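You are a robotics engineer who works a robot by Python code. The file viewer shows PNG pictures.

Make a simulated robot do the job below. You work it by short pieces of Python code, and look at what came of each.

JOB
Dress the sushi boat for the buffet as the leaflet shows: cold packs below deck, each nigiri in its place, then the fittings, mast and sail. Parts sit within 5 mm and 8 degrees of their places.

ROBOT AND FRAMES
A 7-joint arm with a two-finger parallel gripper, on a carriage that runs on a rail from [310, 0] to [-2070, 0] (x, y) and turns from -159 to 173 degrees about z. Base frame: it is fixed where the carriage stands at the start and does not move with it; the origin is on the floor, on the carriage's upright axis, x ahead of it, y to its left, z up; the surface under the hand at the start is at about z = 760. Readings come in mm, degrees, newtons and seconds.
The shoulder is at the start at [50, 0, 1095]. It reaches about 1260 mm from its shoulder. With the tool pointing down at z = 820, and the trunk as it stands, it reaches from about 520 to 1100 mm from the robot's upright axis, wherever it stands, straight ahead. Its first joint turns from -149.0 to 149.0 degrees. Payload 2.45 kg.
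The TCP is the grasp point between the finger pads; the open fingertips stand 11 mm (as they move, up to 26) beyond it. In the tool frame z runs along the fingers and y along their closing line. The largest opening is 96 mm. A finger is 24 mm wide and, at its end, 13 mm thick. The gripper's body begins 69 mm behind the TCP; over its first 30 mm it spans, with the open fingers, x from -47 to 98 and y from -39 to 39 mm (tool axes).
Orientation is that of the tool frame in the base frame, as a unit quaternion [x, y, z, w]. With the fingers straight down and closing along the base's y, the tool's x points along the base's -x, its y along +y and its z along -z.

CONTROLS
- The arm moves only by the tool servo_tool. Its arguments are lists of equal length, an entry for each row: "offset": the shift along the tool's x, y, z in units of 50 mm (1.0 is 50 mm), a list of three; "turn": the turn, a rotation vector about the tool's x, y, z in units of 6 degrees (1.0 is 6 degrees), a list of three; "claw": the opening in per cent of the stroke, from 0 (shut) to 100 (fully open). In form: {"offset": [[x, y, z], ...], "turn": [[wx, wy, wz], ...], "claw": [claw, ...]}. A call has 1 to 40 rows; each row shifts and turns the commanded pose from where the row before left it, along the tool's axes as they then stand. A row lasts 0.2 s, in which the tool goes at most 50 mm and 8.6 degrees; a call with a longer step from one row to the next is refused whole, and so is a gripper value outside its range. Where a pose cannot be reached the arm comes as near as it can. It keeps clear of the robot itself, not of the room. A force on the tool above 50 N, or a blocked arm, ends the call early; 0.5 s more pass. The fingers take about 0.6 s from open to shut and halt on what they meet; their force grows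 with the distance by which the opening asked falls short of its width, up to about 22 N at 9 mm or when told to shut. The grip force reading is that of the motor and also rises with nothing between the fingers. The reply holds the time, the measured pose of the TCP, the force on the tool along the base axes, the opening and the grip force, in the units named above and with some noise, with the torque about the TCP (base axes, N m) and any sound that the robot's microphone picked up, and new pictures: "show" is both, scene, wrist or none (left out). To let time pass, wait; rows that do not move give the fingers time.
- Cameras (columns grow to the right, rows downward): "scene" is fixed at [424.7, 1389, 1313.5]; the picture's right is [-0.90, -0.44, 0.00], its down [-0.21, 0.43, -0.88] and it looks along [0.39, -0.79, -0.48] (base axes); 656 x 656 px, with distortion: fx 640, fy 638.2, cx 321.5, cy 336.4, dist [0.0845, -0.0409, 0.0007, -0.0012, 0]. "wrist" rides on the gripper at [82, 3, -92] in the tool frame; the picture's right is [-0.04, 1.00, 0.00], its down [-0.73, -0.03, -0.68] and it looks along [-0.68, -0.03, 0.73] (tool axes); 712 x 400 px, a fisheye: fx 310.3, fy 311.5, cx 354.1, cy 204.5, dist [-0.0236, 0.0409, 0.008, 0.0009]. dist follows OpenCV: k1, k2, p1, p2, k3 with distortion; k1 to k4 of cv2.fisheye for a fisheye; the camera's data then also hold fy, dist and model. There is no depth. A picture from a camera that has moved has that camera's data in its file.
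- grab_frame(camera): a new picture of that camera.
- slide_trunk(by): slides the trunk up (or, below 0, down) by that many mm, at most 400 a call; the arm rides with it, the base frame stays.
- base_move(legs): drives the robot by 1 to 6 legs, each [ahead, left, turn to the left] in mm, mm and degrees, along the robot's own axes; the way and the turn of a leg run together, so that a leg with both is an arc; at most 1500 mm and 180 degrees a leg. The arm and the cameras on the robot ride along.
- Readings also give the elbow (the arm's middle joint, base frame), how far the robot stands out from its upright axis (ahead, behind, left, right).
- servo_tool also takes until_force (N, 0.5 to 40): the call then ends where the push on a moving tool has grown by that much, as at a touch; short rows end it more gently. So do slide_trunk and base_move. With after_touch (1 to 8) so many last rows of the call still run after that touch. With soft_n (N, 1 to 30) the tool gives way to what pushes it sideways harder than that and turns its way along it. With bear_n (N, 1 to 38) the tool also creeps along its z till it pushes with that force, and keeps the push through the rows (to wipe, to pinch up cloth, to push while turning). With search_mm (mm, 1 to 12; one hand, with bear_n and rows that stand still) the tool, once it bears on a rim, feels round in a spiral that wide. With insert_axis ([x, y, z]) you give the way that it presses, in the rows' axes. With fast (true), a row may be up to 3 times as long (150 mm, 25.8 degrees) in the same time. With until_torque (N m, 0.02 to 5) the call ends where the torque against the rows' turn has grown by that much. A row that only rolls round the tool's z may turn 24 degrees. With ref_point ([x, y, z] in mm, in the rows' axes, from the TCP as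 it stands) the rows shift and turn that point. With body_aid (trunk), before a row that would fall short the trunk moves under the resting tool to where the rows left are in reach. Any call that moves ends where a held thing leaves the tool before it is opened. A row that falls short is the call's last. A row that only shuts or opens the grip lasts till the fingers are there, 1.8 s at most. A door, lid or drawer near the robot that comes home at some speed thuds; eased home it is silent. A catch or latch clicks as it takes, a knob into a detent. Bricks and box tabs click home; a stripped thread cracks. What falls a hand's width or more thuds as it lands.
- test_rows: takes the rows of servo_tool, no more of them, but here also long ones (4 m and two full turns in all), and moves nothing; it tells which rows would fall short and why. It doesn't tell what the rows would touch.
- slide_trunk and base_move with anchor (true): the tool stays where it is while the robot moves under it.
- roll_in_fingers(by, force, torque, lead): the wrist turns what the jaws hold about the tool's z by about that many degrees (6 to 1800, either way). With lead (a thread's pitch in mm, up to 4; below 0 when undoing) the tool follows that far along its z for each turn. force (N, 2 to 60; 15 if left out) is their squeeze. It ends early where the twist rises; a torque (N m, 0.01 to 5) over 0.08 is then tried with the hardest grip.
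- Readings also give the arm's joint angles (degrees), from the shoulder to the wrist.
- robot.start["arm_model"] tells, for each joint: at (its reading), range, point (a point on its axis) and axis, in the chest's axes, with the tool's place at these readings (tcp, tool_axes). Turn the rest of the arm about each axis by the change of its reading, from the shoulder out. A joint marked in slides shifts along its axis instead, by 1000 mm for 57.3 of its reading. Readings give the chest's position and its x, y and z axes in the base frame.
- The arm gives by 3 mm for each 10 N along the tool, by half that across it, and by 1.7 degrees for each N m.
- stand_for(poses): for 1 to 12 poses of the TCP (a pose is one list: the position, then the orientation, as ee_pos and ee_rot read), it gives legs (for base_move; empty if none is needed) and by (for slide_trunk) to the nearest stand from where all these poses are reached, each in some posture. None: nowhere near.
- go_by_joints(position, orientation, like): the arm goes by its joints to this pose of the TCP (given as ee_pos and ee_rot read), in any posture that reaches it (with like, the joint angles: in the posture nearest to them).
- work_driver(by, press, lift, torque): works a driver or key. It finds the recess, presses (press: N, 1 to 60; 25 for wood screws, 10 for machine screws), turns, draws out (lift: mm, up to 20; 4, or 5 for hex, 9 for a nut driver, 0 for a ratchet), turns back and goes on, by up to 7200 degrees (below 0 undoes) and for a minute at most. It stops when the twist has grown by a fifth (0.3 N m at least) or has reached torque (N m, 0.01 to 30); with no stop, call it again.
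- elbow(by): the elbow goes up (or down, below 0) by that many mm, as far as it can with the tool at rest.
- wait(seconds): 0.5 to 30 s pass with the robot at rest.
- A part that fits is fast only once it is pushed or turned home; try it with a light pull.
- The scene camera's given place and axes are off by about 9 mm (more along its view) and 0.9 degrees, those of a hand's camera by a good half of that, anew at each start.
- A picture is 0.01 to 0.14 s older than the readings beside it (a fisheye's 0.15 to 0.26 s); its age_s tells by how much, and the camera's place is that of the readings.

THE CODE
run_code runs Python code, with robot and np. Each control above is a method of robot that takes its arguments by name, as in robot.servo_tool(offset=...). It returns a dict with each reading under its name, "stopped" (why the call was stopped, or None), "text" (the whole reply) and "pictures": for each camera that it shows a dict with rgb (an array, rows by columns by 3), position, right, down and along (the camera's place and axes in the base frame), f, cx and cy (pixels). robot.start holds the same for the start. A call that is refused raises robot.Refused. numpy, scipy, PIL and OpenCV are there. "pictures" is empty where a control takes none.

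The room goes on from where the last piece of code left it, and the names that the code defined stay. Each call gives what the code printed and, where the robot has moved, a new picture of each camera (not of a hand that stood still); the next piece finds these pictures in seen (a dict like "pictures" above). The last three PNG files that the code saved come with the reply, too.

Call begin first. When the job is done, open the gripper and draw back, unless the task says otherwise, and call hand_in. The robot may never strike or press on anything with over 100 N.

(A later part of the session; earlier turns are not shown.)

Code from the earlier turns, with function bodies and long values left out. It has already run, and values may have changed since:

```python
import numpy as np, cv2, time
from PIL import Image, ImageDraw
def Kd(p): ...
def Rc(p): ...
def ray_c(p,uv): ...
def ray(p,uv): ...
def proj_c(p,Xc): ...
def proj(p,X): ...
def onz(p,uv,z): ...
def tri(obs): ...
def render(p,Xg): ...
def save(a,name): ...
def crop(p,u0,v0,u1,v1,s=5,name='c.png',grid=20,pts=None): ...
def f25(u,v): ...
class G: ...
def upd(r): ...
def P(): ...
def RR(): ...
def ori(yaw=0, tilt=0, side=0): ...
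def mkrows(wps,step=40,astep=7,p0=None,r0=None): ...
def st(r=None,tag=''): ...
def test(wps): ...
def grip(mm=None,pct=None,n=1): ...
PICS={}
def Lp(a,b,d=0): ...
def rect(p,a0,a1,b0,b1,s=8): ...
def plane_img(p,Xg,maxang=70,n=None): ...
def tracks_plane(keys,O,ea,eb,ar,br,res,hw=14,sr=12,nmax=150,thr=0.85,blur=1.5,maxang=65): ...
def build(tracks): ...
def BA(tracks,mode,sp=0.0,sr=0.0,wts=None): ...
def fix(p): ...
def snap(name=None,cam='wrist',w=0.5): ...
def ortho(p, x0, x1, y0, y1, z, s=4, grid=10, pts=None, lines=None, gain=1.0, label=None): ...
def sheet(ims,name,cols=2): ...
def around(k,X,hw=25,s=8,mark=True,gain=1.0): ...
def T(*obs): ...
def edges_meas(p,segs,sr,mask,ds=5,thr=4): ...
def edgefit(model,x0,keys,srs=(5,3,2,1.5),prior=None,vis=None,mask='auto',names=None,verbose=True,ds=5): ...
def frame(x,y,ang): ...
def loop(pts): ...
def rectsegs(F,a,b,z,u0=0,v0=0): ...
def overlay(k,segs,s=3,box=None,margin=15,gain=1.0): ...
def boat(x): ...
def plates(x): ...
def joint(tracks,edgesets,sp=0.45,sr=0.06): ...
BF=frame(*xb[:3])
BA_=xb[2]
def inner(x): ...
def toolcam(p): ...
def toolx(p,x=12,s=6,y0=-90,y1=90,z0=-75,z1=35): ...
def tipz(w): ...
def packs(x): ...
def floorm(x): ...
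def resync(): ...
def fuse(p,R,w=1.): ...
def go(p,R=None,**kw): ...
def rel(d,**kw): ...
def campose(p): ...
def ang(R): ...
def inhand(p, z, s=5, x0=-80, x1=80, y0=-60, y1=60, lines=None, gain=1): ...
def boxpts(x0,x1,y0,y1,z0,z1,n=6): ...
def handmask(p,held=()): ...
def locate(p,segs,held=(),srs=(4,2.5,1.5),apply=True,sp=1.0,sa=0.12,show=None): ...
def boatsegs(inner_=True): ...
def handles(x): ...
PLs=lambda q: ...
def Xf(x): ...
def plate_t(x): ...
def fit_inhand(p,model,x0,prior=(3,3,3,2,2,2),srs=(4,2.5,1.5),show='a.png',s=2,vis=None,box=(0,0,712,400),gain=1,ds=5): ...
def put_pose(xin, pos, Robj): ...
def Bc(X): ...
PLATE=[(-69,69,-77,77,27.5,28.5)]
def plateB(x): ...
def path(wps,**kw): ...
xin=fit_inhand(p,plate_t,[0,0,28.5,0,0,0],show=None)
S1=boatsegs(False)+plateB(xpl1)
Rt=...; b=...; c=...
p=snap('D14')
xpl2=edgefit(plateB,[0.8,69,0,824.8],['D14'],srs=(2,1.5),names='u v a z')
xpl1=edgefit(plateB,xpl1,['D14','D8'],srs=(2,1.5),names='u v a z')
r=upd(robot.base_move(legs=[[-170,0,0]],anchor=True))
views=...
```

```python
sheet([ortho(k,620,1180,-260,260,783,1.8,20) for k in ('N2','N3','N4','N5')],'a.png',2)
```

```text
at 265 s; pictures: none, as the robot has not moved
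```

View /workdir/runs/start0/a.png

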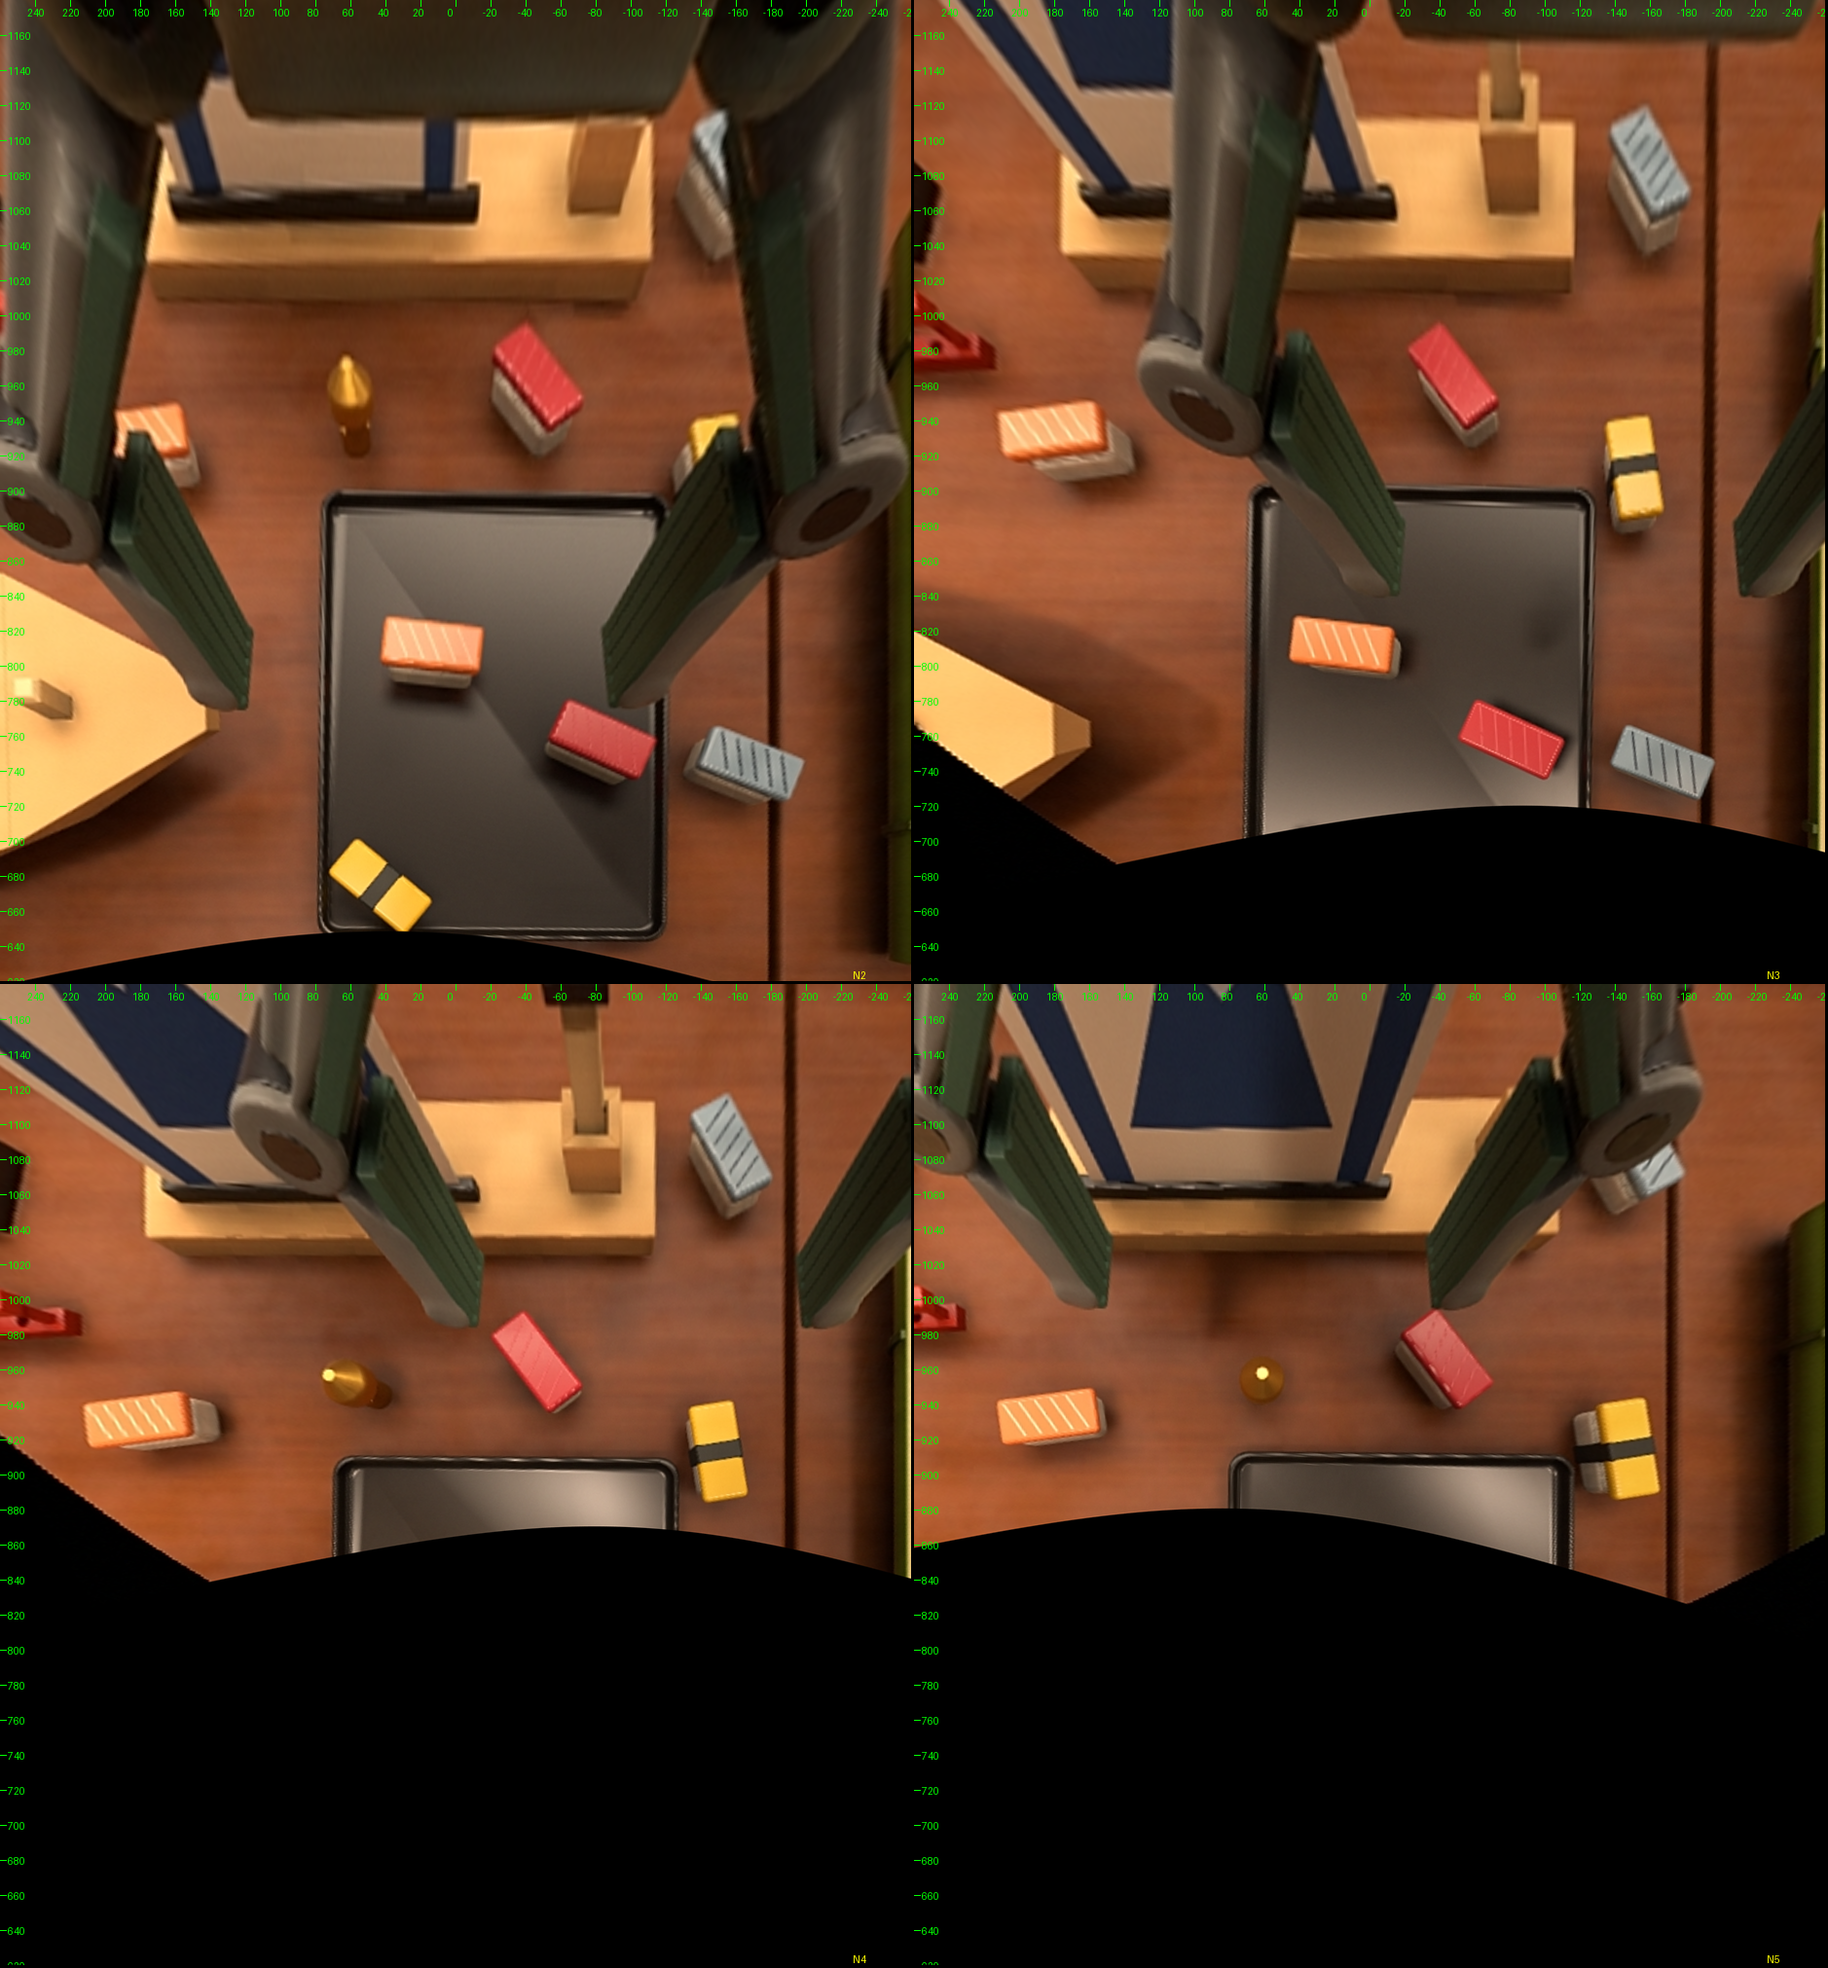

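```python
im=rect(PICS['PA'],300,420,25,75,15)
g=(255*(im/im.max())**(0.6)).astype(np.uint8)
I_=Image.fromarray(g); d=ImageDraw.Draw(I_)
for u in range(0,1800,50): d.line([u,0,u,10],fill=(0,255,0)); d.text((u,10),str(u),fill=(0,255,0))
for v in range(0,750,50): d.line([0,v,10,v],fill=(0,255,0)); d.text((12,v),str(v),fill=(0,255,0))
I_.save('plan.png')
from scipy.signal import find_peaks
L=np.log(im.astype(float).sum(2)+10)
def mins(pr,prom=.06):
    i,pp=find_peaks(-pr,prominence=prom); return i.tolist()
for r0,r1 in((215,245),(300,330),(450,480),(540,565)):
    print('row',r0,mins(L[r0:r1].mean(0)))
for c in (535,730,925,1120):
    print('col',c,mins(L[:,c-15:c+15].mean(1)))
```

```text
row 215 [8, 32, 106, 133, 187, 375, 454, 487, 525, 551, 578, 616, 648, 679, 702, 775, 798, 832, 863, 894, 952, 991, 1024, 1056, 1090, 1147, 1176, 1208, 1389, 1430, 1470]
row 300 [4, 26, 152, 176, 214, 318, 382, 457, 489, 531, 552, 582, 616, 648, 679, 704, 772, 797, 835, 867, 892, 914, 958, 995, 1022, 1053, 1086, 1146, 1179, 1212, 1598]
row 450 [5, 107, 149, 186, 458, 490, 523, 581, 615, 647, 678, 710, 769, 799, 834, 866, 899, 962, 993, 1024, 1056, 1099, 1148, 1180, 1212, 1559, 1657]
row 540 [10, 29, 107, 154, 186, 213, 357, 395, 458, 490, 537, 580, 615, 646, 677, 766, 801, 833, 865, 896, 967, 993, 1023, 1053, 1085, 1135, 1152, 1177, 1210, 1501, 1684]
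col 535 [170, 199, 223, 252, 274, 297, 326, 348, 366, 389, 421, 452, 482, 506, 530, 553, 580, 598, 623, 647]
col 730 [125, 165, 194, 215, 248, 294, 374, 395, 425, 446, 478, 506, 529, 554, 577, 595, 618, 654]
col 925 [108, 170, 199, 222, 252, 274, 295, 325, 348, 369, 389, 420, 441, 515, 564, 593, 620, 651]
col 1120 [164, 192, 217, 246, 270, 322, 342, 362, 395, 427, 454, 490, 519, 542, 565, 598, 620, 644]
at 265 s; pictures: plan.png
```

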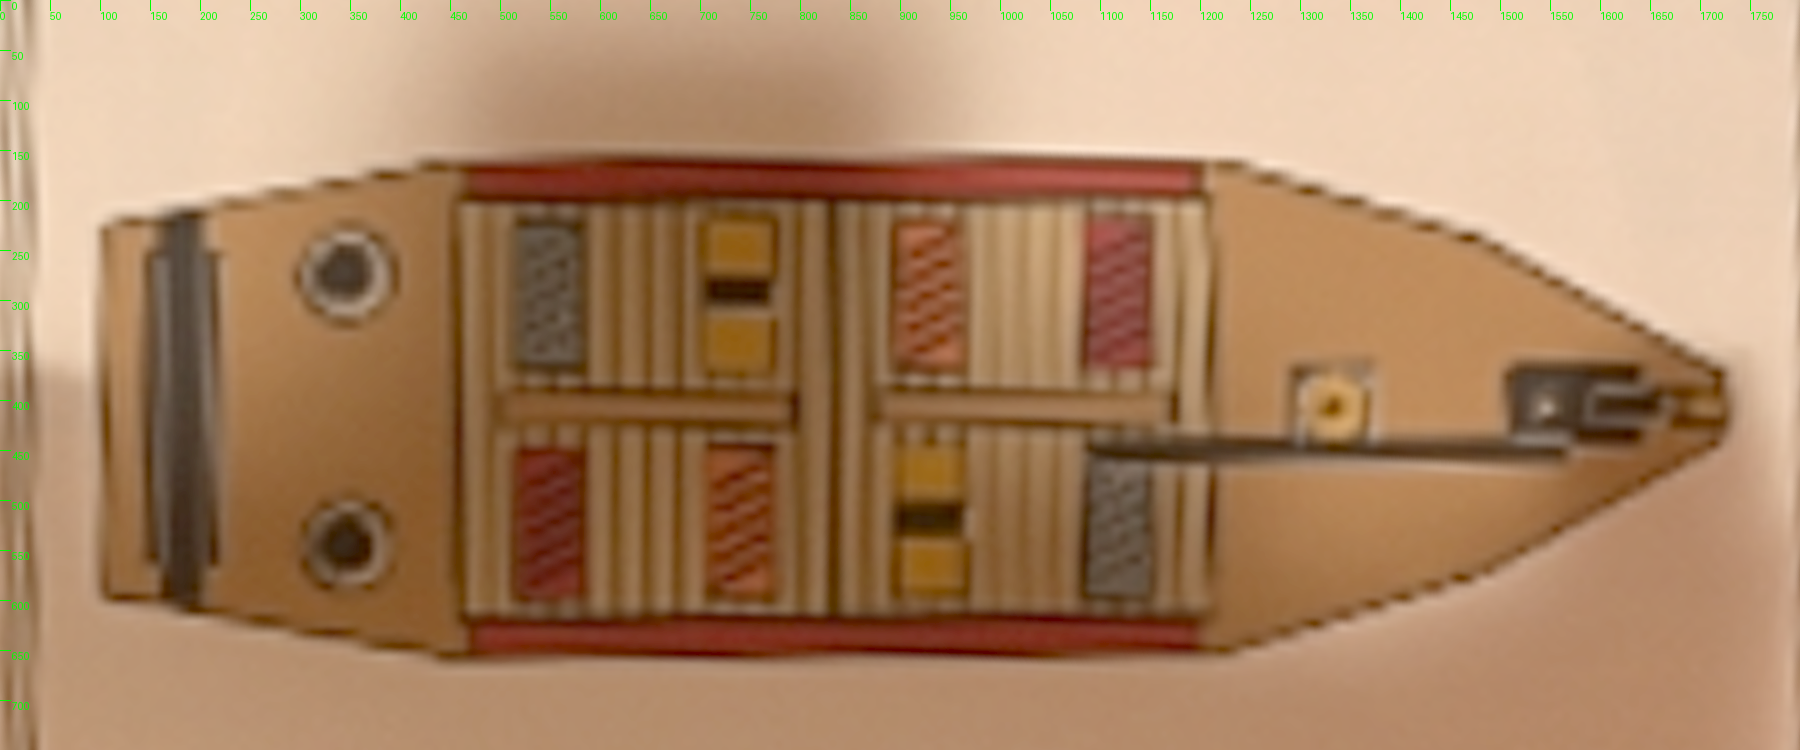

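```python
NIG={'salA':[812,14,83.5,785],'tunA':[758,-83,69,785],'macA':[745,-168,70,783],'tamA':[675,43,49,785],'salB':[933,181,97,783],'tunB':[966,-46,39,783],'tamB':[914,-150,9,783],'macB':[1088,-157,27,783]}
def nig(x,a=28,b=13):
    F=frame(*x[:3]); z=x[3]
    if len(x)>4: a,b=x[4:6]
    return [(F(-a+3,b,z),F(a-3,b,z)),(F(-a+3,-b,z),F(a-3,-b,z)),(F(a,-b+3,z),F(a,b-3,z)),(F(-a,-b+3,z),F(-a,b-3,z))]
NK=['N%d'%i for i in range(6)]
for k in NK: handmask(PICS[k])
for n in NIG:
    print(n,end=' '); x_=edgefit(nig,NIG[n]+[28,13],NK+['W0'],srs=(2.5,2,1.5),prior=[3,3,3,2,1,1],ds=3); NIG[n]=x_[:4].tolist()
def tray(x):
    F=frame(x[0],x[1],x[2]); a,b,z=x[3:6]
    return [(F(-a+15,b,z),F(a-15,b,z)),(F(-a+15,-b,z),F(a-15,-b,z)),(F(a,-b+15,z),F(a,b-15,z)),(F(-a,-b+15,z),F(-a,b-15,z))]
xt=edgefit(tray,[779,-25,0,135,102,772],NK+['W0'],srs=(6,4,2,1.5))
sheet([overlay(k,tray(xt)+sum([nig(v) for v in NIG.values()],[]),2,(0,0,712,400)) for k in('N2','N4')],'b.png',1)
```

```text
salA fit [810.26, 14.36, 83.6, 786.92, 28.06, 12.32] | res [(38, 0.3), (41, 0.31), (49, 0.37), (49, 1.05), (20, 0.66)]
tunA fit [757.84, -82.62, 65.54, 785.25, 28.75, 12.07] | res [(36, 0.27), (65, 0.13), (18, 0.82)]
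macA fit [744.94, -167.37, 68.43, 784.25, 27.4, 12.17] | res [(2, 0.08), (38, 0.18), (60, 0.08), (16, 0.35)]
tamA fit [673.78, 42.53, 50.21, 787.72, 27.78, 12.79] | res [(60, 0.12), (24, 0.47)]
salB fit [933.39, 181.91, 97.8, 784.11, 27.95, 12.21] | res [(49, 0.38), (15, 0.45), (2, 0.47), (28, 0.49), (29, 0.42), (53, 0.18), (19, 0.15)]
tunB fit [964.23, -46.49, 37.21, 784.48, 26.69, 12.4] | res [(31, 0.2), (18, 0.89), (29, 0.32), (32, 0.37), (54, 0.2), (37, 0.6), (18, 0.52)]
tamB fit [913.58, -150.46, 9.15, 782.38, 27.58, 12.44] | res [(29, 0.99), (41, 0.27), (41, 0.95), (63, 0.15), (46, 0.32), (17, 1.04)]
macB fit [1087.3, -157.35, 27.94, 784.18, 26.85, 12.22] | res [(24, 0.31), (23, 1.06), (38, 0.17), (3, 1.18), (5, 0.62)]
fit [779.61, -23.33, -0.47, 131.15, 102.45, 769.03] | res [(39, 0.23), (49, 0.7), (76, 0.39), (56, 0.22), (29, 0.19), (29, 0.24), (76, 0.39)]
at 265 s; pictures: b.png
```

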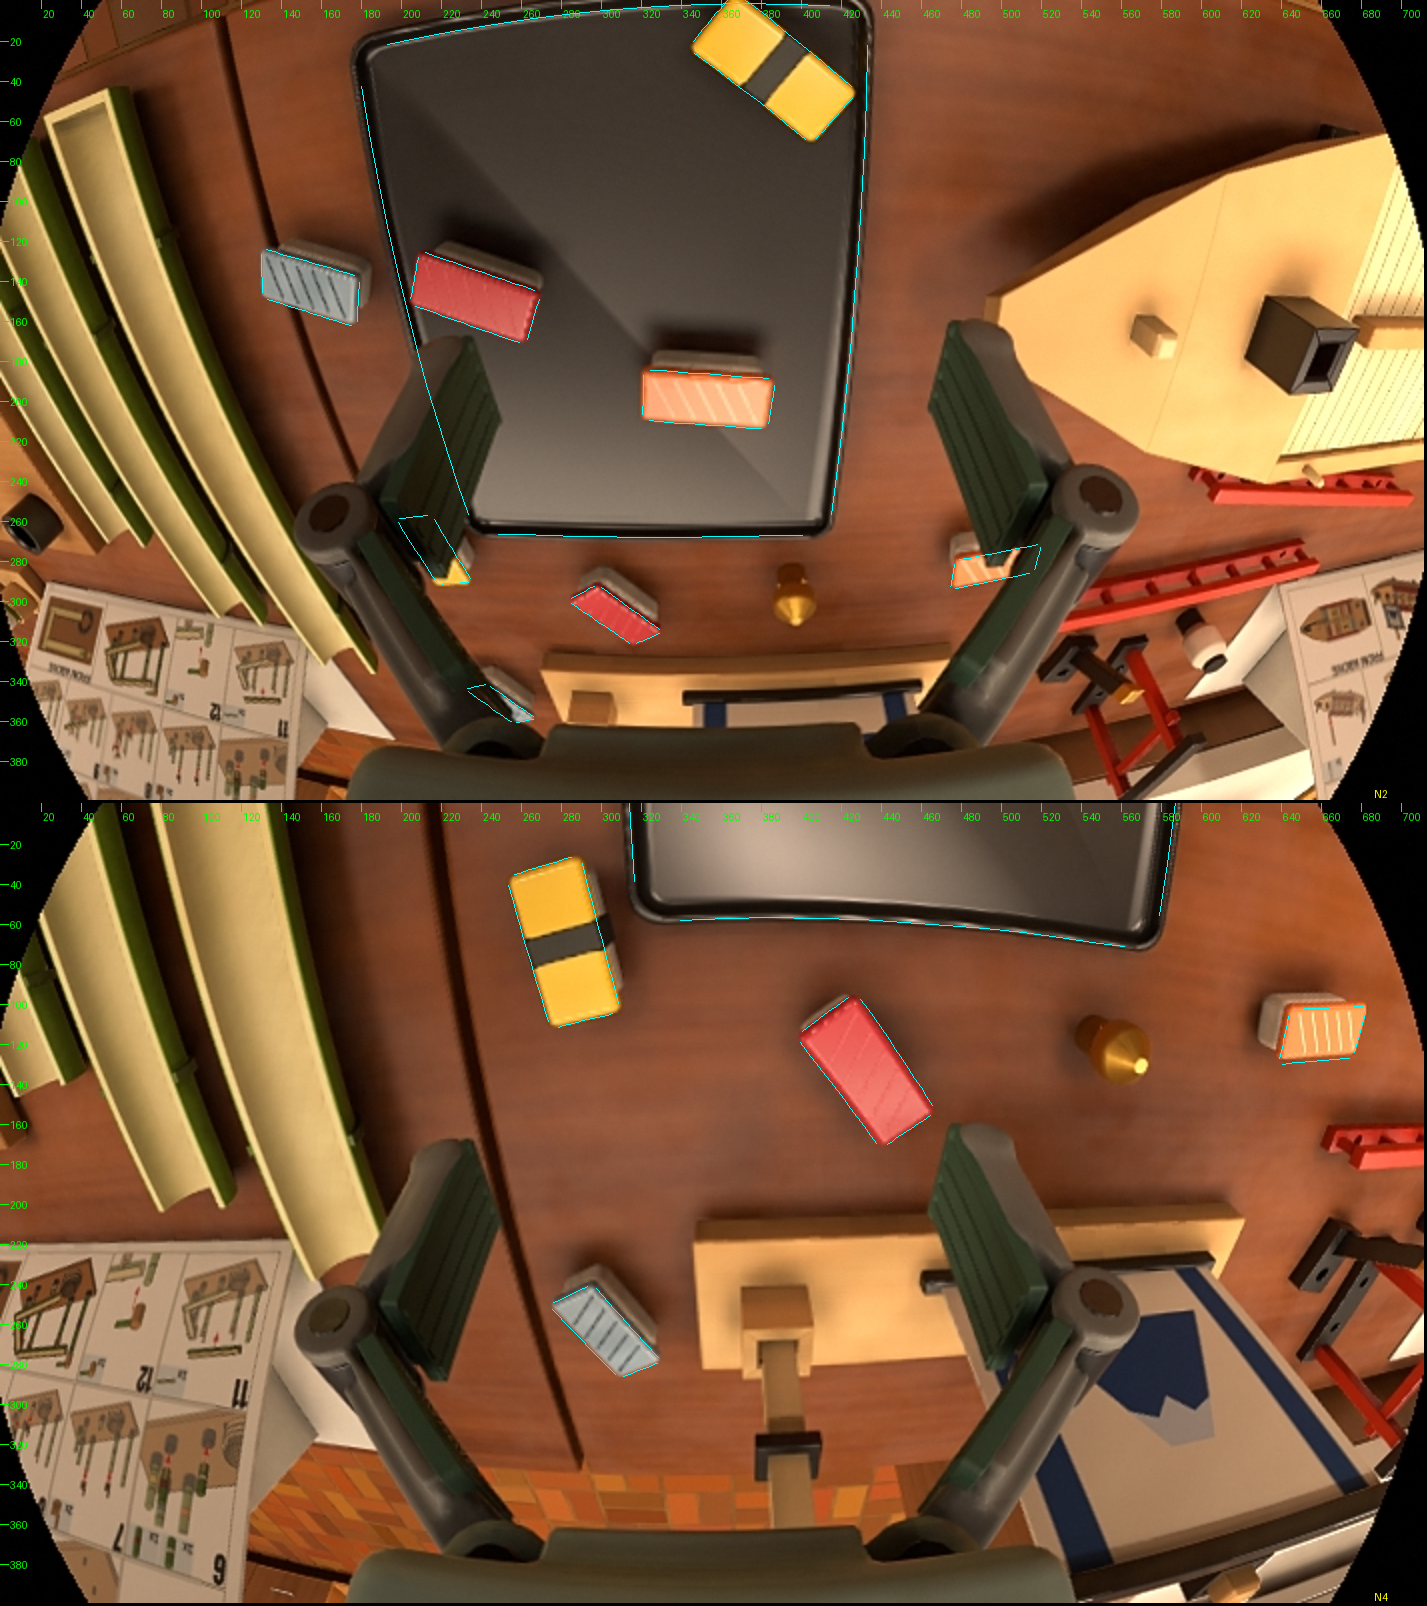

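```python
def usecam(p):
    c,Rt=campose(p); G.cp=c.copy(); G.cr=Rt; G.n=3
def nig_hover(n,zs,psi=None,via=()):
    x=NIG[n]; psi=x[2] if psi is None else psi
    G.claw=42/96*100
    path(list(via)+[([x[0],x[1],max(G.cp[2],900)],ori(psi)),([x[0],x[1],zs+75],None)],step=35,quiet=True)
    p=snap('h_'+n); handmask(p); usecam(p)
    y=edgefit(lambda y:nig([y[0],y[1],y[2],zs+23.7,27.8,12.4]),x[:3],[p],srs=(5,3,2),prior=[3,3,3],ds=3)
    NIG[n]=list(y)+[zs+23.7]
    return p,psi+y[2]-x[2]
def nig_t(x):
    F=frame(x[0],x[1],x[2]); return nig([x[0],x[1],x[2],x[3],27.8,12.4])
def nig_grip(n,zs,psi,h=36,w=22.5):
    x=NIG[n]
    r=go([x[0],x[1],zs+h],ori(psi),step=7,until_force=3,free=False)
    if r['stopped']: raise Exception('touch')
    grip(30); grip(w); upd(robot.wait(seconds=.5)); st()
go([900,60,920],ori(0,0))
p,psi=nig_hover('macA',760)
nig_grip('macA',760,psi)
p=snap('g_macA')
inhand(p,12.3,8,-50,50,-40,40,lines=rectsegs(frame(0,0,0),27.8,12.4,0)).save('c.png')
```

```text
pos [899.1, 56.5, 920.7] yaw/side/tilt [0.1 0.1 0.3] F [0.0, 0.5, -0.7] M [0.0, -0.03, -0.01] w 96.2 gf 0.1 stop: None 
fit [744.35, -167.66, 68.43] | res [(73, 0.31)]
 pos [744.2, -165.7, 796.0] yaw/side/tilt [68.6  0.1 -0.3] F [-0.4, 1.0, 0.8] M [0.01, 0.0, 0.03] w 42.4 gf 0.1 stop: None 
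grip pos [744.1, -165.6, 795.9] yaw/side/tilt [68.6  0.1 -0.3] F [1.1, 0.2, -0.1] M [0.02, 0.0, 0.0] w 29.7 gf 0.1 stop: None 
grip pos [744.1, -165.6, 795.9] yaw/side/tilt [68.6  0.1 -0.3] F [0.3, 0.2, -0.2] M [0.0, -0.02, -0.01] w 25.5 gf 5.7 stop: None 
 pos [744.1, -165.6, 795.9] yaw/side/tilt [68.6  0.1 -0.3] F [0.4, -0.1, -0.1] M [0.01, -0.01, -0.01] w 25.5 gf 5.7 stop: None
at 274 s; pictures: scene, wrist, c.png
```

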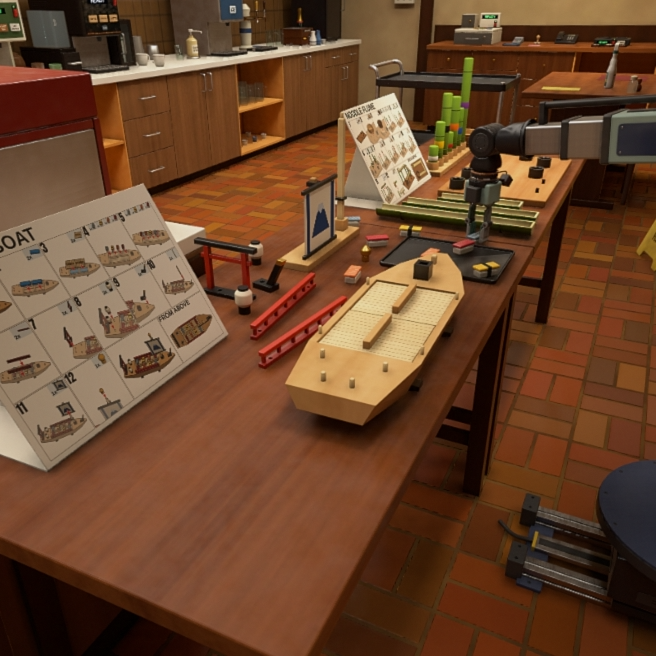

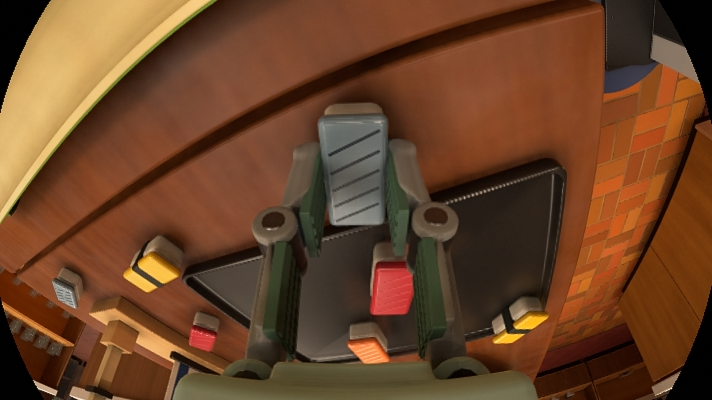

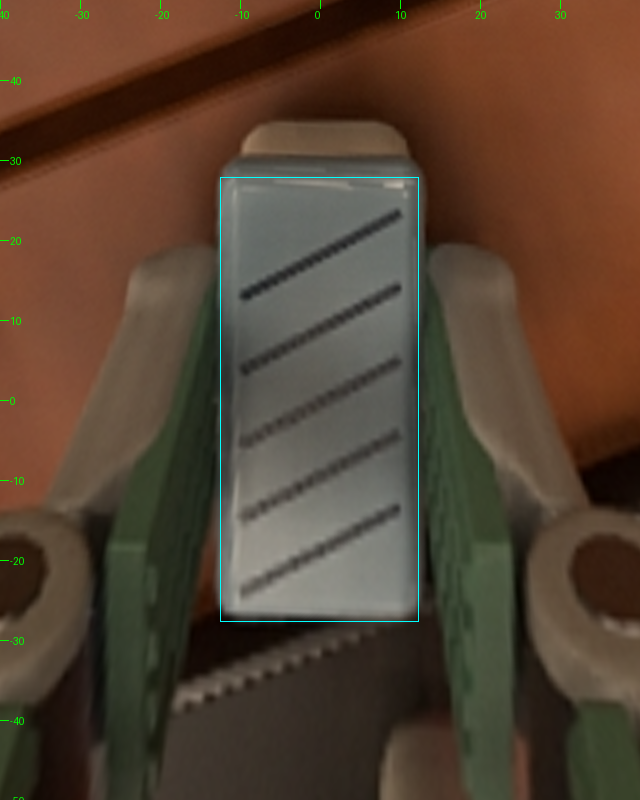

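```python
NH=[(-30,30,-14,14,10,38)]
def SB(): return boatsegs(False)+plateB(xpl1)+plateB(xpl2)
def nig_inhand(p,h=36):
    tc=toolcam(p); m=np.ones((400,712),np.uint8)
    def mo(y):
        F=frame(y[0],0,y[1]); z=y[2]
        return [(F(-27.8,-9,z),F(-27.8,9,z)),(F(27.8,-9,z+1),F(27.8,9,z+1)),(F(14,12.7,z+1),F(25,12.7,z+1)),(F(14,-12.7,z+1),F(25,-12.7,z+1))]
    return inhand(p,h-23.7,6,-45,45,-30,30,lines=rectsegs(frame(0,0,0),27.8,12.4,0))
def nig_carry(u,v,h=36,dx=0,via=()):
    rel([0,0,30],step=10,quiet=True)
    t=BF(u+dx,v,0)
    path([([G.cp[0],G.cp[1],920],None)]+list(via)+[([t[0],t[1],920],ori(BA_)),([t[0],t[1],824.8+h+14],None)],step=30,astep=6,quiet=True)
    p=snap('c'); locate(p,SB(),NH); st()
    go([t[0],t[1],824.8+h+4],ori(BA_),step=4,until_force=3,free=False,quiet=True)
    p=snap('c'); c,Rt=locate(p,SB(),NH); print('at',Bc(c))
    return p
p=nig_carry(42,105,dx=0.3)
sheet([nig_inhand(PICS['g_macA']),nig_inhand(p)],'c.png')
```

```text
locate n 311 res 0.25 corr [-0.36, -0.24, 0.13, -0.13, -0.19, -0.05] true-cmd [-0.71, -0.98, -1.06] [0.0, -0.12, 0.08]
 pos [786.8, 557.2, 873.0] yaw/side/tilt [ 1.7 -0.1 -0.2] F [0.7, -0.3, 0.3] M [0.02, 0.01, 0.02] w 25.5 gf 6.2 stop: None 
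locate n 306 res 0.25 corr [-0.58, -0.72, -0.79, -0.06, -0.18, -0.09] true-cmd [0.2, -0.04, 0.62] [-0.11, 0.08, 0.09]
at [ 42.5 105.  865.4]
at 284 s; pictures: scene, wrist, c.png
```

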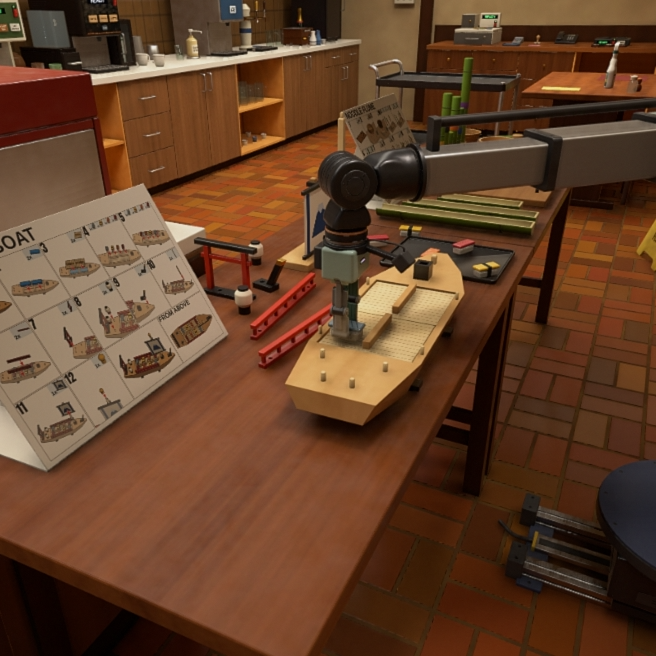

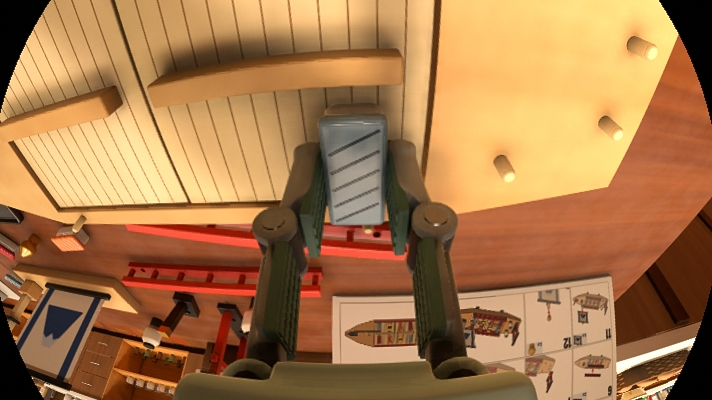

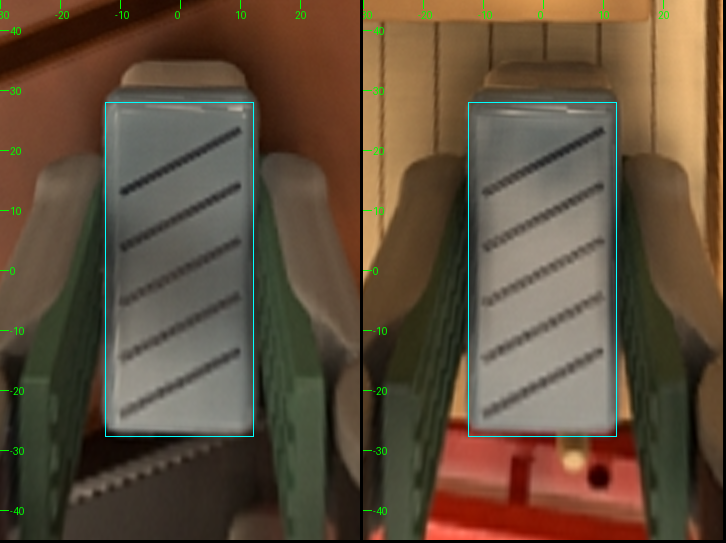

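```python
def nig_put(h=36):
    r=go([G.cp[0],G.cp[1],824.8+h-1.2],None,step=1.2,until_force=2,free=False)
    grip(34); rel([0,0,55],step=14,quiet=True)
nig_put()
p=snap('n1'); locate(p,SB())
def nigB(u,v):
    return lambda y: nig([*BF(y[0],y[1],0)[:2],BA_+y[2],y[3],27.8,12.4])
def nig_check(p,u,v): return edgefit(nigB(u,v),[u,v,0,848.5],[p],srs=(4,2.5,1.5),prior=[3,3,3,.3],names='u v a z',ds=3)
nig_check(p,42,105)
p,psi=nig_hover('tamA',762.5,via=[([G.cp[0],G.cp[1],920],None)])
nig_grip('tamA',762.5,psi,h=37.5)
p=snap('g'); nig_inhand(p,37.5).save('c.png')
```

```text
pos [786.2, 554.7, 860.9] yaw/side/tilt [ 1.7 -0.1 -0.2] F [-0.2, -0.4, 0.1] M [0.01, -0.02, 0.0] w 25.5 gf 5.6 stop: stopped in row 5: the force on the tool changed by as much as was asked; the commanded pose now lies on the row's line, as far along as the tool got 
grip pos [786.2, 554.6, 860.9] yaw/side/tilt [ 1.7 -0.1 -0.2] F [0.7, -0.1, -0.3] M [-0.01, 0.02, 0.04] w 34.1 gf 0.1 stop: None 
locate n 344 res 0.18 corr [-0.32, 0.27, 0.69, -0.08, -0.14, -0.03] true-cmd [-0.81, 0.69, -0.33] [-0.01, -0.09, 0.06]
fit {'u': 43.51, 'v': 105.74, 'a': 0.32, 'z': 848.41} | res [(62, 0.39)]
fit [674.82, 45.27, 50.21] | res [(73, 0.4)]
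 pos [675.1, 45.0, 798.7] yaw/side/tilt [50.4 -0.   0.1] F [-0.1, -0.3, 0.4] M [0.01, 0.02, 0.0] w 41.9 gf 0.1 stop: None 
grip pos [675.1, 45.0, 798.6] yaw/side/tilt [50.4  0.1 -0.3] F [-0.2, 0.8, -0.1] M [0.01, -0.03, 0.04] w 30.0 gf 0.1 stop: None 
grip pos [675.2, 45.0, 798.7] yaw/side/tilt [50.6  0.1 -0.3] F [-0.3, -0.7, 0.5] M [0.02, 0.03, 0.01] w 25.5 gf 6.1 stop: None 
 pos [675.2, 45.0, 798.7] yaw/side/tilt [50.6  0.1 -0.3] F [0.3, 0.2, 0.2] M [0.0, 0.01, 0.0] w 25.5 gf 6.0 stop: None
at 297 s; pictures: scene, wrist, c.png
```

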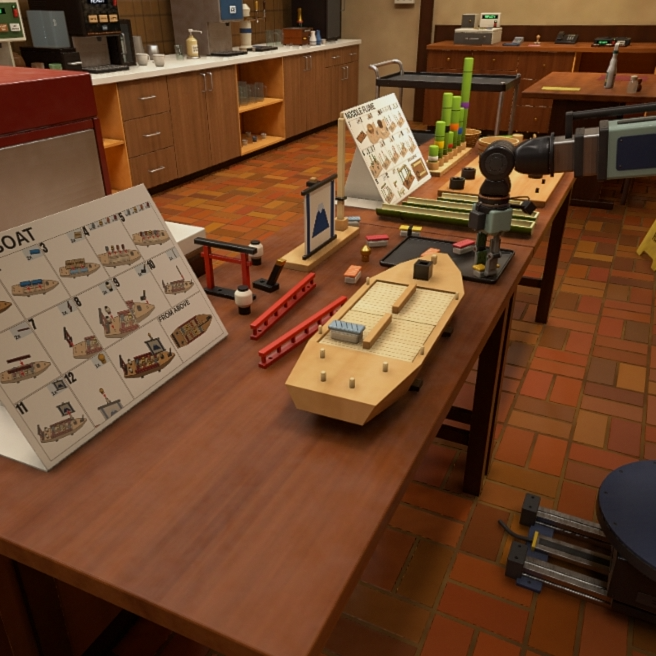

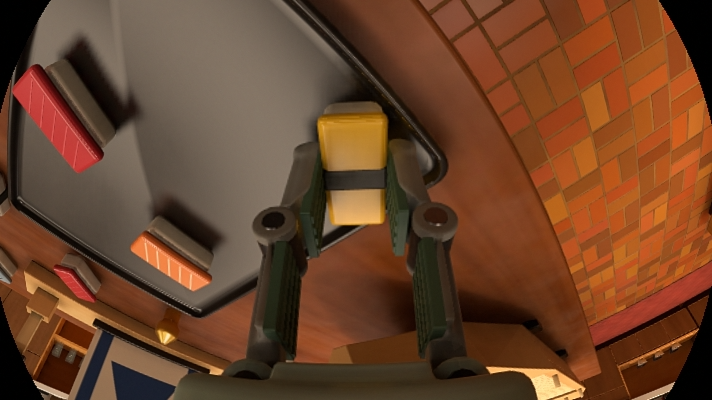

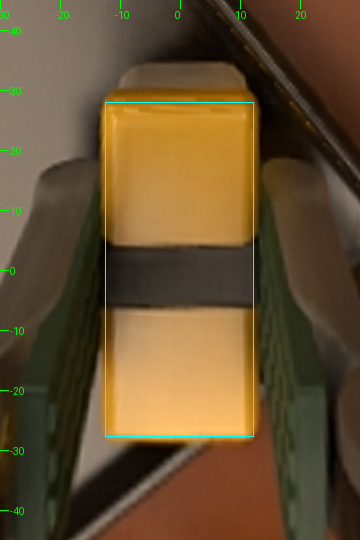

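```python
p=nig_carry(42,35,h=36.3); ims=[nig_inhand(p)]
nig_put(36.3)
p=snap('n2'); locate(p,SB()); nig_check(p,42,35); nig_check(p,42,105)
p,psi=nig_hover('salA',762.5,via=[([G.cp[0],G.cp[1],920],None)])
nig_grip('salA',762.5,psi,h=36)
p=nig_carry(42,-35); ims.append(nig_inhand(p))
sheet(ims,'d.png')
```

```text
locate n 324 res 0.18 corr [-0.46, -0.3, -0.3, -0.02, -0.16, -0.11] true-cmd [-0.32, -0.11, -0.34] [0.01, -0.22, 0.03]
 pos [785.9, 485.6, 873.7] yaw/side/tilt [ 2.1  0.1 -0.2] F [-1.2, 0.9, 0.0] M [-0.04, -0.03, -0.02] w 25.5 gf 6.3 stop: None 
locate n 318 res 0.19 corr [-0.47, 0.95, 0.67, -0.14, -0.29, -0.02] true-cmd [0.38, -0.5, 0.03] [-0.34, -0.22, -0.15]
at [ 42.4  34.5 865.1]
 pos [787.7, 483.9, 860.5] yaw/side/tilt [ 1.6 -0.2 -0. ] F [0.0, 0.0, 0.3] M [0.0, -0.03, 0.0] w 25.5 gf 6.4 stop: None 
grip pos [788.7, 483.2, 860.9] yaw/side/tilt [ 1.6 -0.2 -0. ] F [-0.1, 0.8, 0.0] M [0.03, 0.0, 0.0] w 33.8 gf 0.1 stop: None 
locate n 354 res 0.18 corr [0.35, -0.22, -1.53, -0.06, -0.15, -0.03] true-cmd [0.7, -0.31, 0.14] [-0.04, 0.01, 0.0]
fit {'u': 41.66, 'v': 35.11, 'a': 0.48, 'z': 848.46} | res [(70, 0.33)]
fit {'u': 40.63, 'v': 105.46, 'a': 0.1, 'z': 848.49} | res [(69, 0.14)]
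fit [809.43, 15.07, 84.03] | res [(74, 0.34)]
 pos [808.8, 15.4, 800.5] yaw/side/tilt [84.1 -0.1 -0.1] F [-0.2, 0.6, -0.9] M [0.03, -0.03, -0.01] w 41.8 gf 0.0 stop: None 
grip pos [808.8, 15.5, 800.5] yaw/side/tilt [84.1 -0.1 -0.1] F [-0.4, -0.3, 0.1] M [0.01, 0.0, 0.02] w 30.1 gf 0.1 stop: None 
grip pos [808.0, 15.2, 798.8] yaw/side/tilt [84.1 -0.1 -0.1] F [0.0, 0.4, 0.8] M [0.0, 0.0, -0.02] w 26.3 gf 6.9 stop: None 
 pos [808.0, 15.2, 798.8] yaw/side/tilt [84.1 -0.1 -0.1] F [0.2, -0.1, -1.0] M [-0.02, -0.01, 0.01] w 26.3 gf 6.8 stop: None 
locate n 321 res 0.24 corr [-0.35, -1.15, 0.12, -0.1, -0.12, 0.01] true-cmd [0.02, 0.15, -1.96] [-0.06, -0.14, 0.14]
 pos [790.4, 414.6, 878.0] yaw/side/tilt [1.6 0.1 0. ] F [-0.2, 0.3, -0.1] M [0.0, 0.01, 0.01] w 26.3 gf 6.2 stop: None 
locate n 313 res 0.24 corr [0.26, 0.25, -0.46, 0.02, -0.2, 0.05] true-cmd [-0.06, -0.39, -0.77] [0.12, -0.14, 0.02]
at [ 41.9 -35.4 864. ]
at 325 s; pictures: scene, wrist, d.png
```

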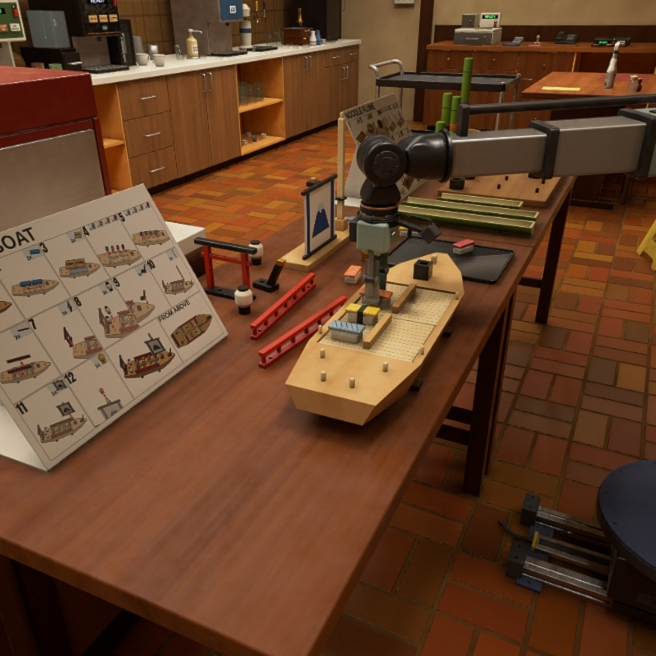

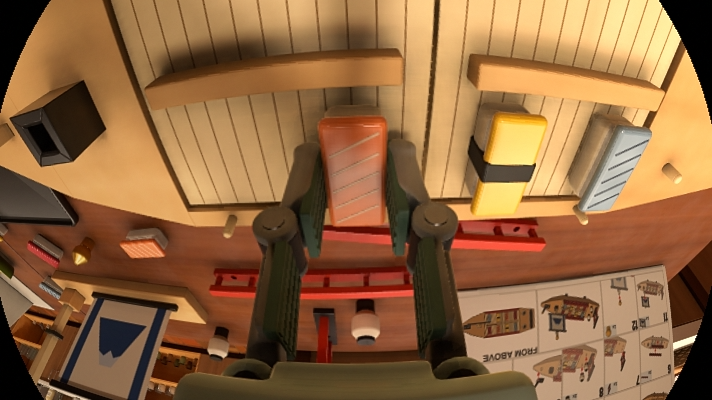

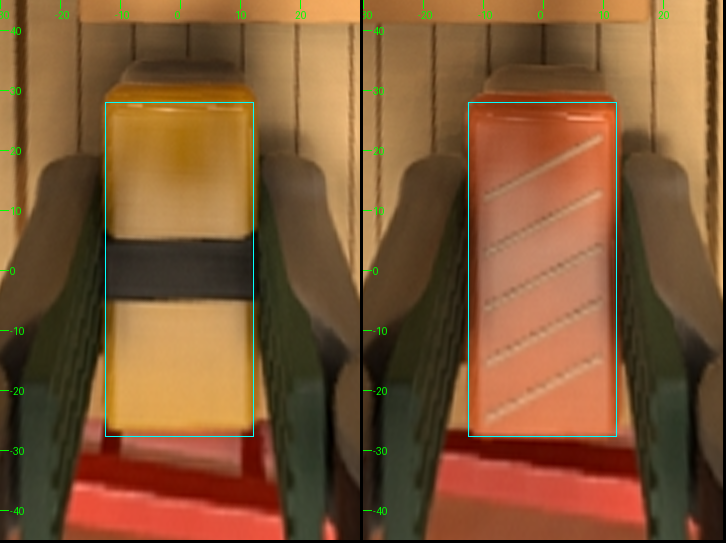

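```python
def nig_put(h=36):
    r=go([G.cp[0],G.cp[1],824.8+h-2],None,step=1.2,until_force=2,free=False)
    grip(34); rel([0,0,55],step=14,quiet=True)
rel([-0.5,0,0],quiet=True,free=False)
nig_put()
p=snap('n3'); locate(p,SB()); nig_check(p,42,-35); nig_check(p,42,35)
p,psi=nig_hover('tunA',762.5,via=[([G.cp[0],G.cp[1],920],None)])
nig_grip('tunA',762.5,psi,h=36)
p=nig_carry(42,-105); nig_inhand(p).save('c.png')
```

```text
pos [787.9, 414.1, 861.4] yaw/side/tilt [1.6 0.1 0. ] F [0.0, 0.7, 0.6] M [0.02, -0.01, 0.01] w 25.5 gf 5.9 stop: stopped in row 5: the force on the tool changed by as much as was asked; the commanded pose now lies on the row's line, as far along as the tool got 
grip pos [787.8, 414.3, 861.4] yaw/side/tilt [ 1.7 -0.2  0.2] F [0.1, 0.2, 1.0] M [0.0, 0.03, 0.01] w 34.1 gf 0.0 stop: None 
locate n 352 res 0.2 corr [-0.46, -1.79, 0.53, -0.07, -0.15, 0.07] true-cmd [0.4, 0.75, -0.48] [-0.28, -0.16, 0.05]
fit {'u': 42.41, 'v': -34.76, 'a': -2.62, 'z': 848.39} | res [(72, 0.62)]
fit {'u': 39.93, 'v': 34.9, 'a': 0.0, 'z': 848.53} | res [(68, 0.32)]
fit [758.18, -79.85, 65.93] | res [(73, 0.88)]
 pos [756.5, -79.3, 798.0] yaw/side/tilt [65.9  0.2 -0.1] F [-0.7, -0.4, 0.0] M [0.01, -0.01, -0.01] w 42.2 gf 0.1 stop: None 
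grip pos [756.5, -79.4, 797.9] yaw/side/tilt [65.9  0.2 -0.1] F [-0.7, 0.0, 0.0] M [0.0, 0.05, -0.03] w 29.8 gf 0.0 stop: None 
grip pos [756.5, -79.4, 797.9] yaw/side/tilt [65.9  0.2 -0.1] F [0.3, 0.9, 0.5] M [-0.01, 0.0, 0.01] w 25.5 gf 6.2 stop: None 
 pos [756.5, -79.4, 797.9] yaw/side/tilt [65.9  0.2 -0.1] F [0.0, -0.7, 0.1] M [0.03, 0.01, 0.0] w 25.5 gf 6.2 stop: None 
locate n 298 res 0.18 corr [-0.27, -0.86, 0.03, -0.07, -0.05, 0.07] true-cmd [0.0, -1.16, -0.52] [0.13, -0.08, 0.17]
 pos [790.8, 345.6, 875.5] yaw/side/tilt [1.6 0.1 0. ] F [0.4, 0.3, -0.3] M [-0.02, 0.01, 0.01] w 25.5 gf 6.3 stop: None 
locate n 283 res 0.19 corr [-0.07, -0.81, -0.0, -0.03, -0.14, 0.05] true-cmd [0.06, -0.28, -0.05] [0.26, 0.0, 0.09]
at [  42.1 -105.3  864.8]
at 347 s; pictures: scene, wrist, c.png
```

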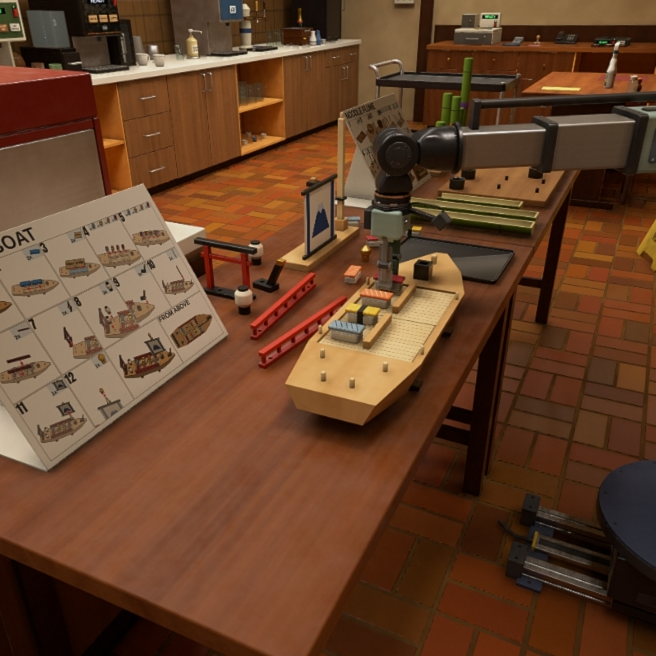

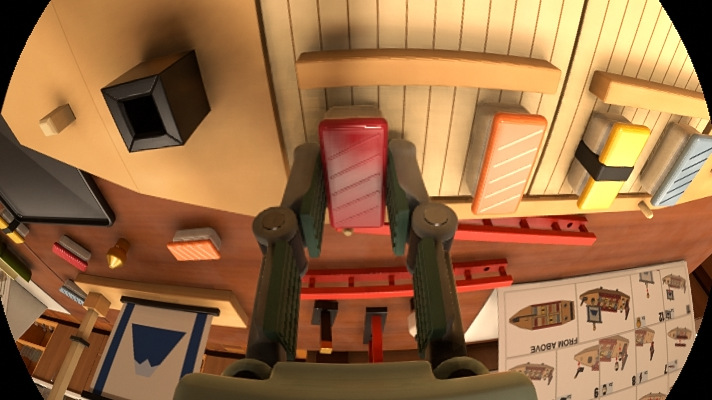

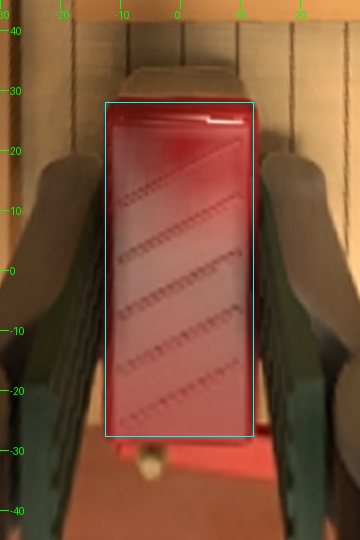

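```python
rel([-2,0,0],quiet=True,free=False)
nig_put()
p=snap('n4'); locate(p,SB()); nig_check(p,42,-105); nig_check(p,42,-35)
p,psi=nig_hover('tunB',760,via=[([G.cp[0],G.cp[1],920],None),([900,0,920],None)])
nig_grip('tunB',760,psi,h=36)
p=nig_carry(-42,105,via=[([880,0,920],None)]); nig_inhand(p).save('d.png')
```

```text
pos [790.0, 344.8, 861.1] yaw/side/tilt [1.6 0.2 0. ] F [0.0, 1.1, 1.0] M [-0.01, 0.0, -0.01] w 25.5 gf 6.3 stop: None 
grip pos [790.2, 344.6, 858.7] yaw/side/tilt [ 1.7 -0.3 -0.1] F [0.5, 0.7, -0.1] M [0.0, -0.02, 0.0] w 34.1 gf 0.1 stop: None 
locate n 354 res 0.16 corr [-0.38, -0.2, 0.01, 0.04, -0.09, 0.03] true-cmd [-0.26, 0.64, -0.37] [-0.41, 0.09, -0.03]
fit {'u': 41.95, 'v': -104.66, 'a': -0.39, 'z': 848.31} | res [(71, 0.52)]
fit {'u': 40.12, 'v': -34.26, 'a': 0.42, 'z': 848.44} | res [(69, 0.14)]
fit [962.88, -45.47, 37.76] | res [(57, 0.19)]
 pos [964.4, -47.0, 795.4] yaw/side/tilt [37.8  0.1 -0.1] F [0.3, -0.3, 0.1] M [0.0, -0.01, 0.01] w 41.7 gf 0.0 stop: None 
grip pos [964.4, -46.9, 795.3] yaw/side/tilt [37.7 -0.2 -0.1] F [-0.3, 0.6, -0.1] M [-0.04, -0.01, -0.01] w 30.0 gf 0.1 stop: None 
grip pos [964.3, -46.8, 795.4] yaw/side/tilt [37.7 -0.3  0. ] F [-0.4, -0.6, 0.0] M [-0.04, -0.02, -0.02] w 25.8 gf 6.8 stop: None 
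 pos [964.3, -46.8, 795.4] yaw/side/tilt [37.7 -0.3  0. ] F [-0.6, 0.1, 0.8] M [0.0, -0.02, -0.01] w 25.8 gf 6.5 stop: None 
locate n 401 res 0.32 corr [0.28, -0.62, -0.34, -0.06, -0.1, -0.16] true-cmd [-0.23, -0.24, -1.51] [0.01, -0.11, -0.08]
 pos [702.1, 552.6, 874.6] yaw/side/tilt [ 1.7 -0.1  0.1] F [-0.3, -0.3, -0.5] M [0.03, -0.01, 0.0] w 25.8 gf 6.9 stop: None 
locate n 400 res 0.34 corr [-0.62, -0.05, -0.1, -0.07, -0.01, -0.14] true-cmd [0.5, 0.16, -0.39] [-0.1, -0.18, -0.19]
at [-41.5 105.1 864.4]
at 370 s; pictures: scene, wrist, d.png
```

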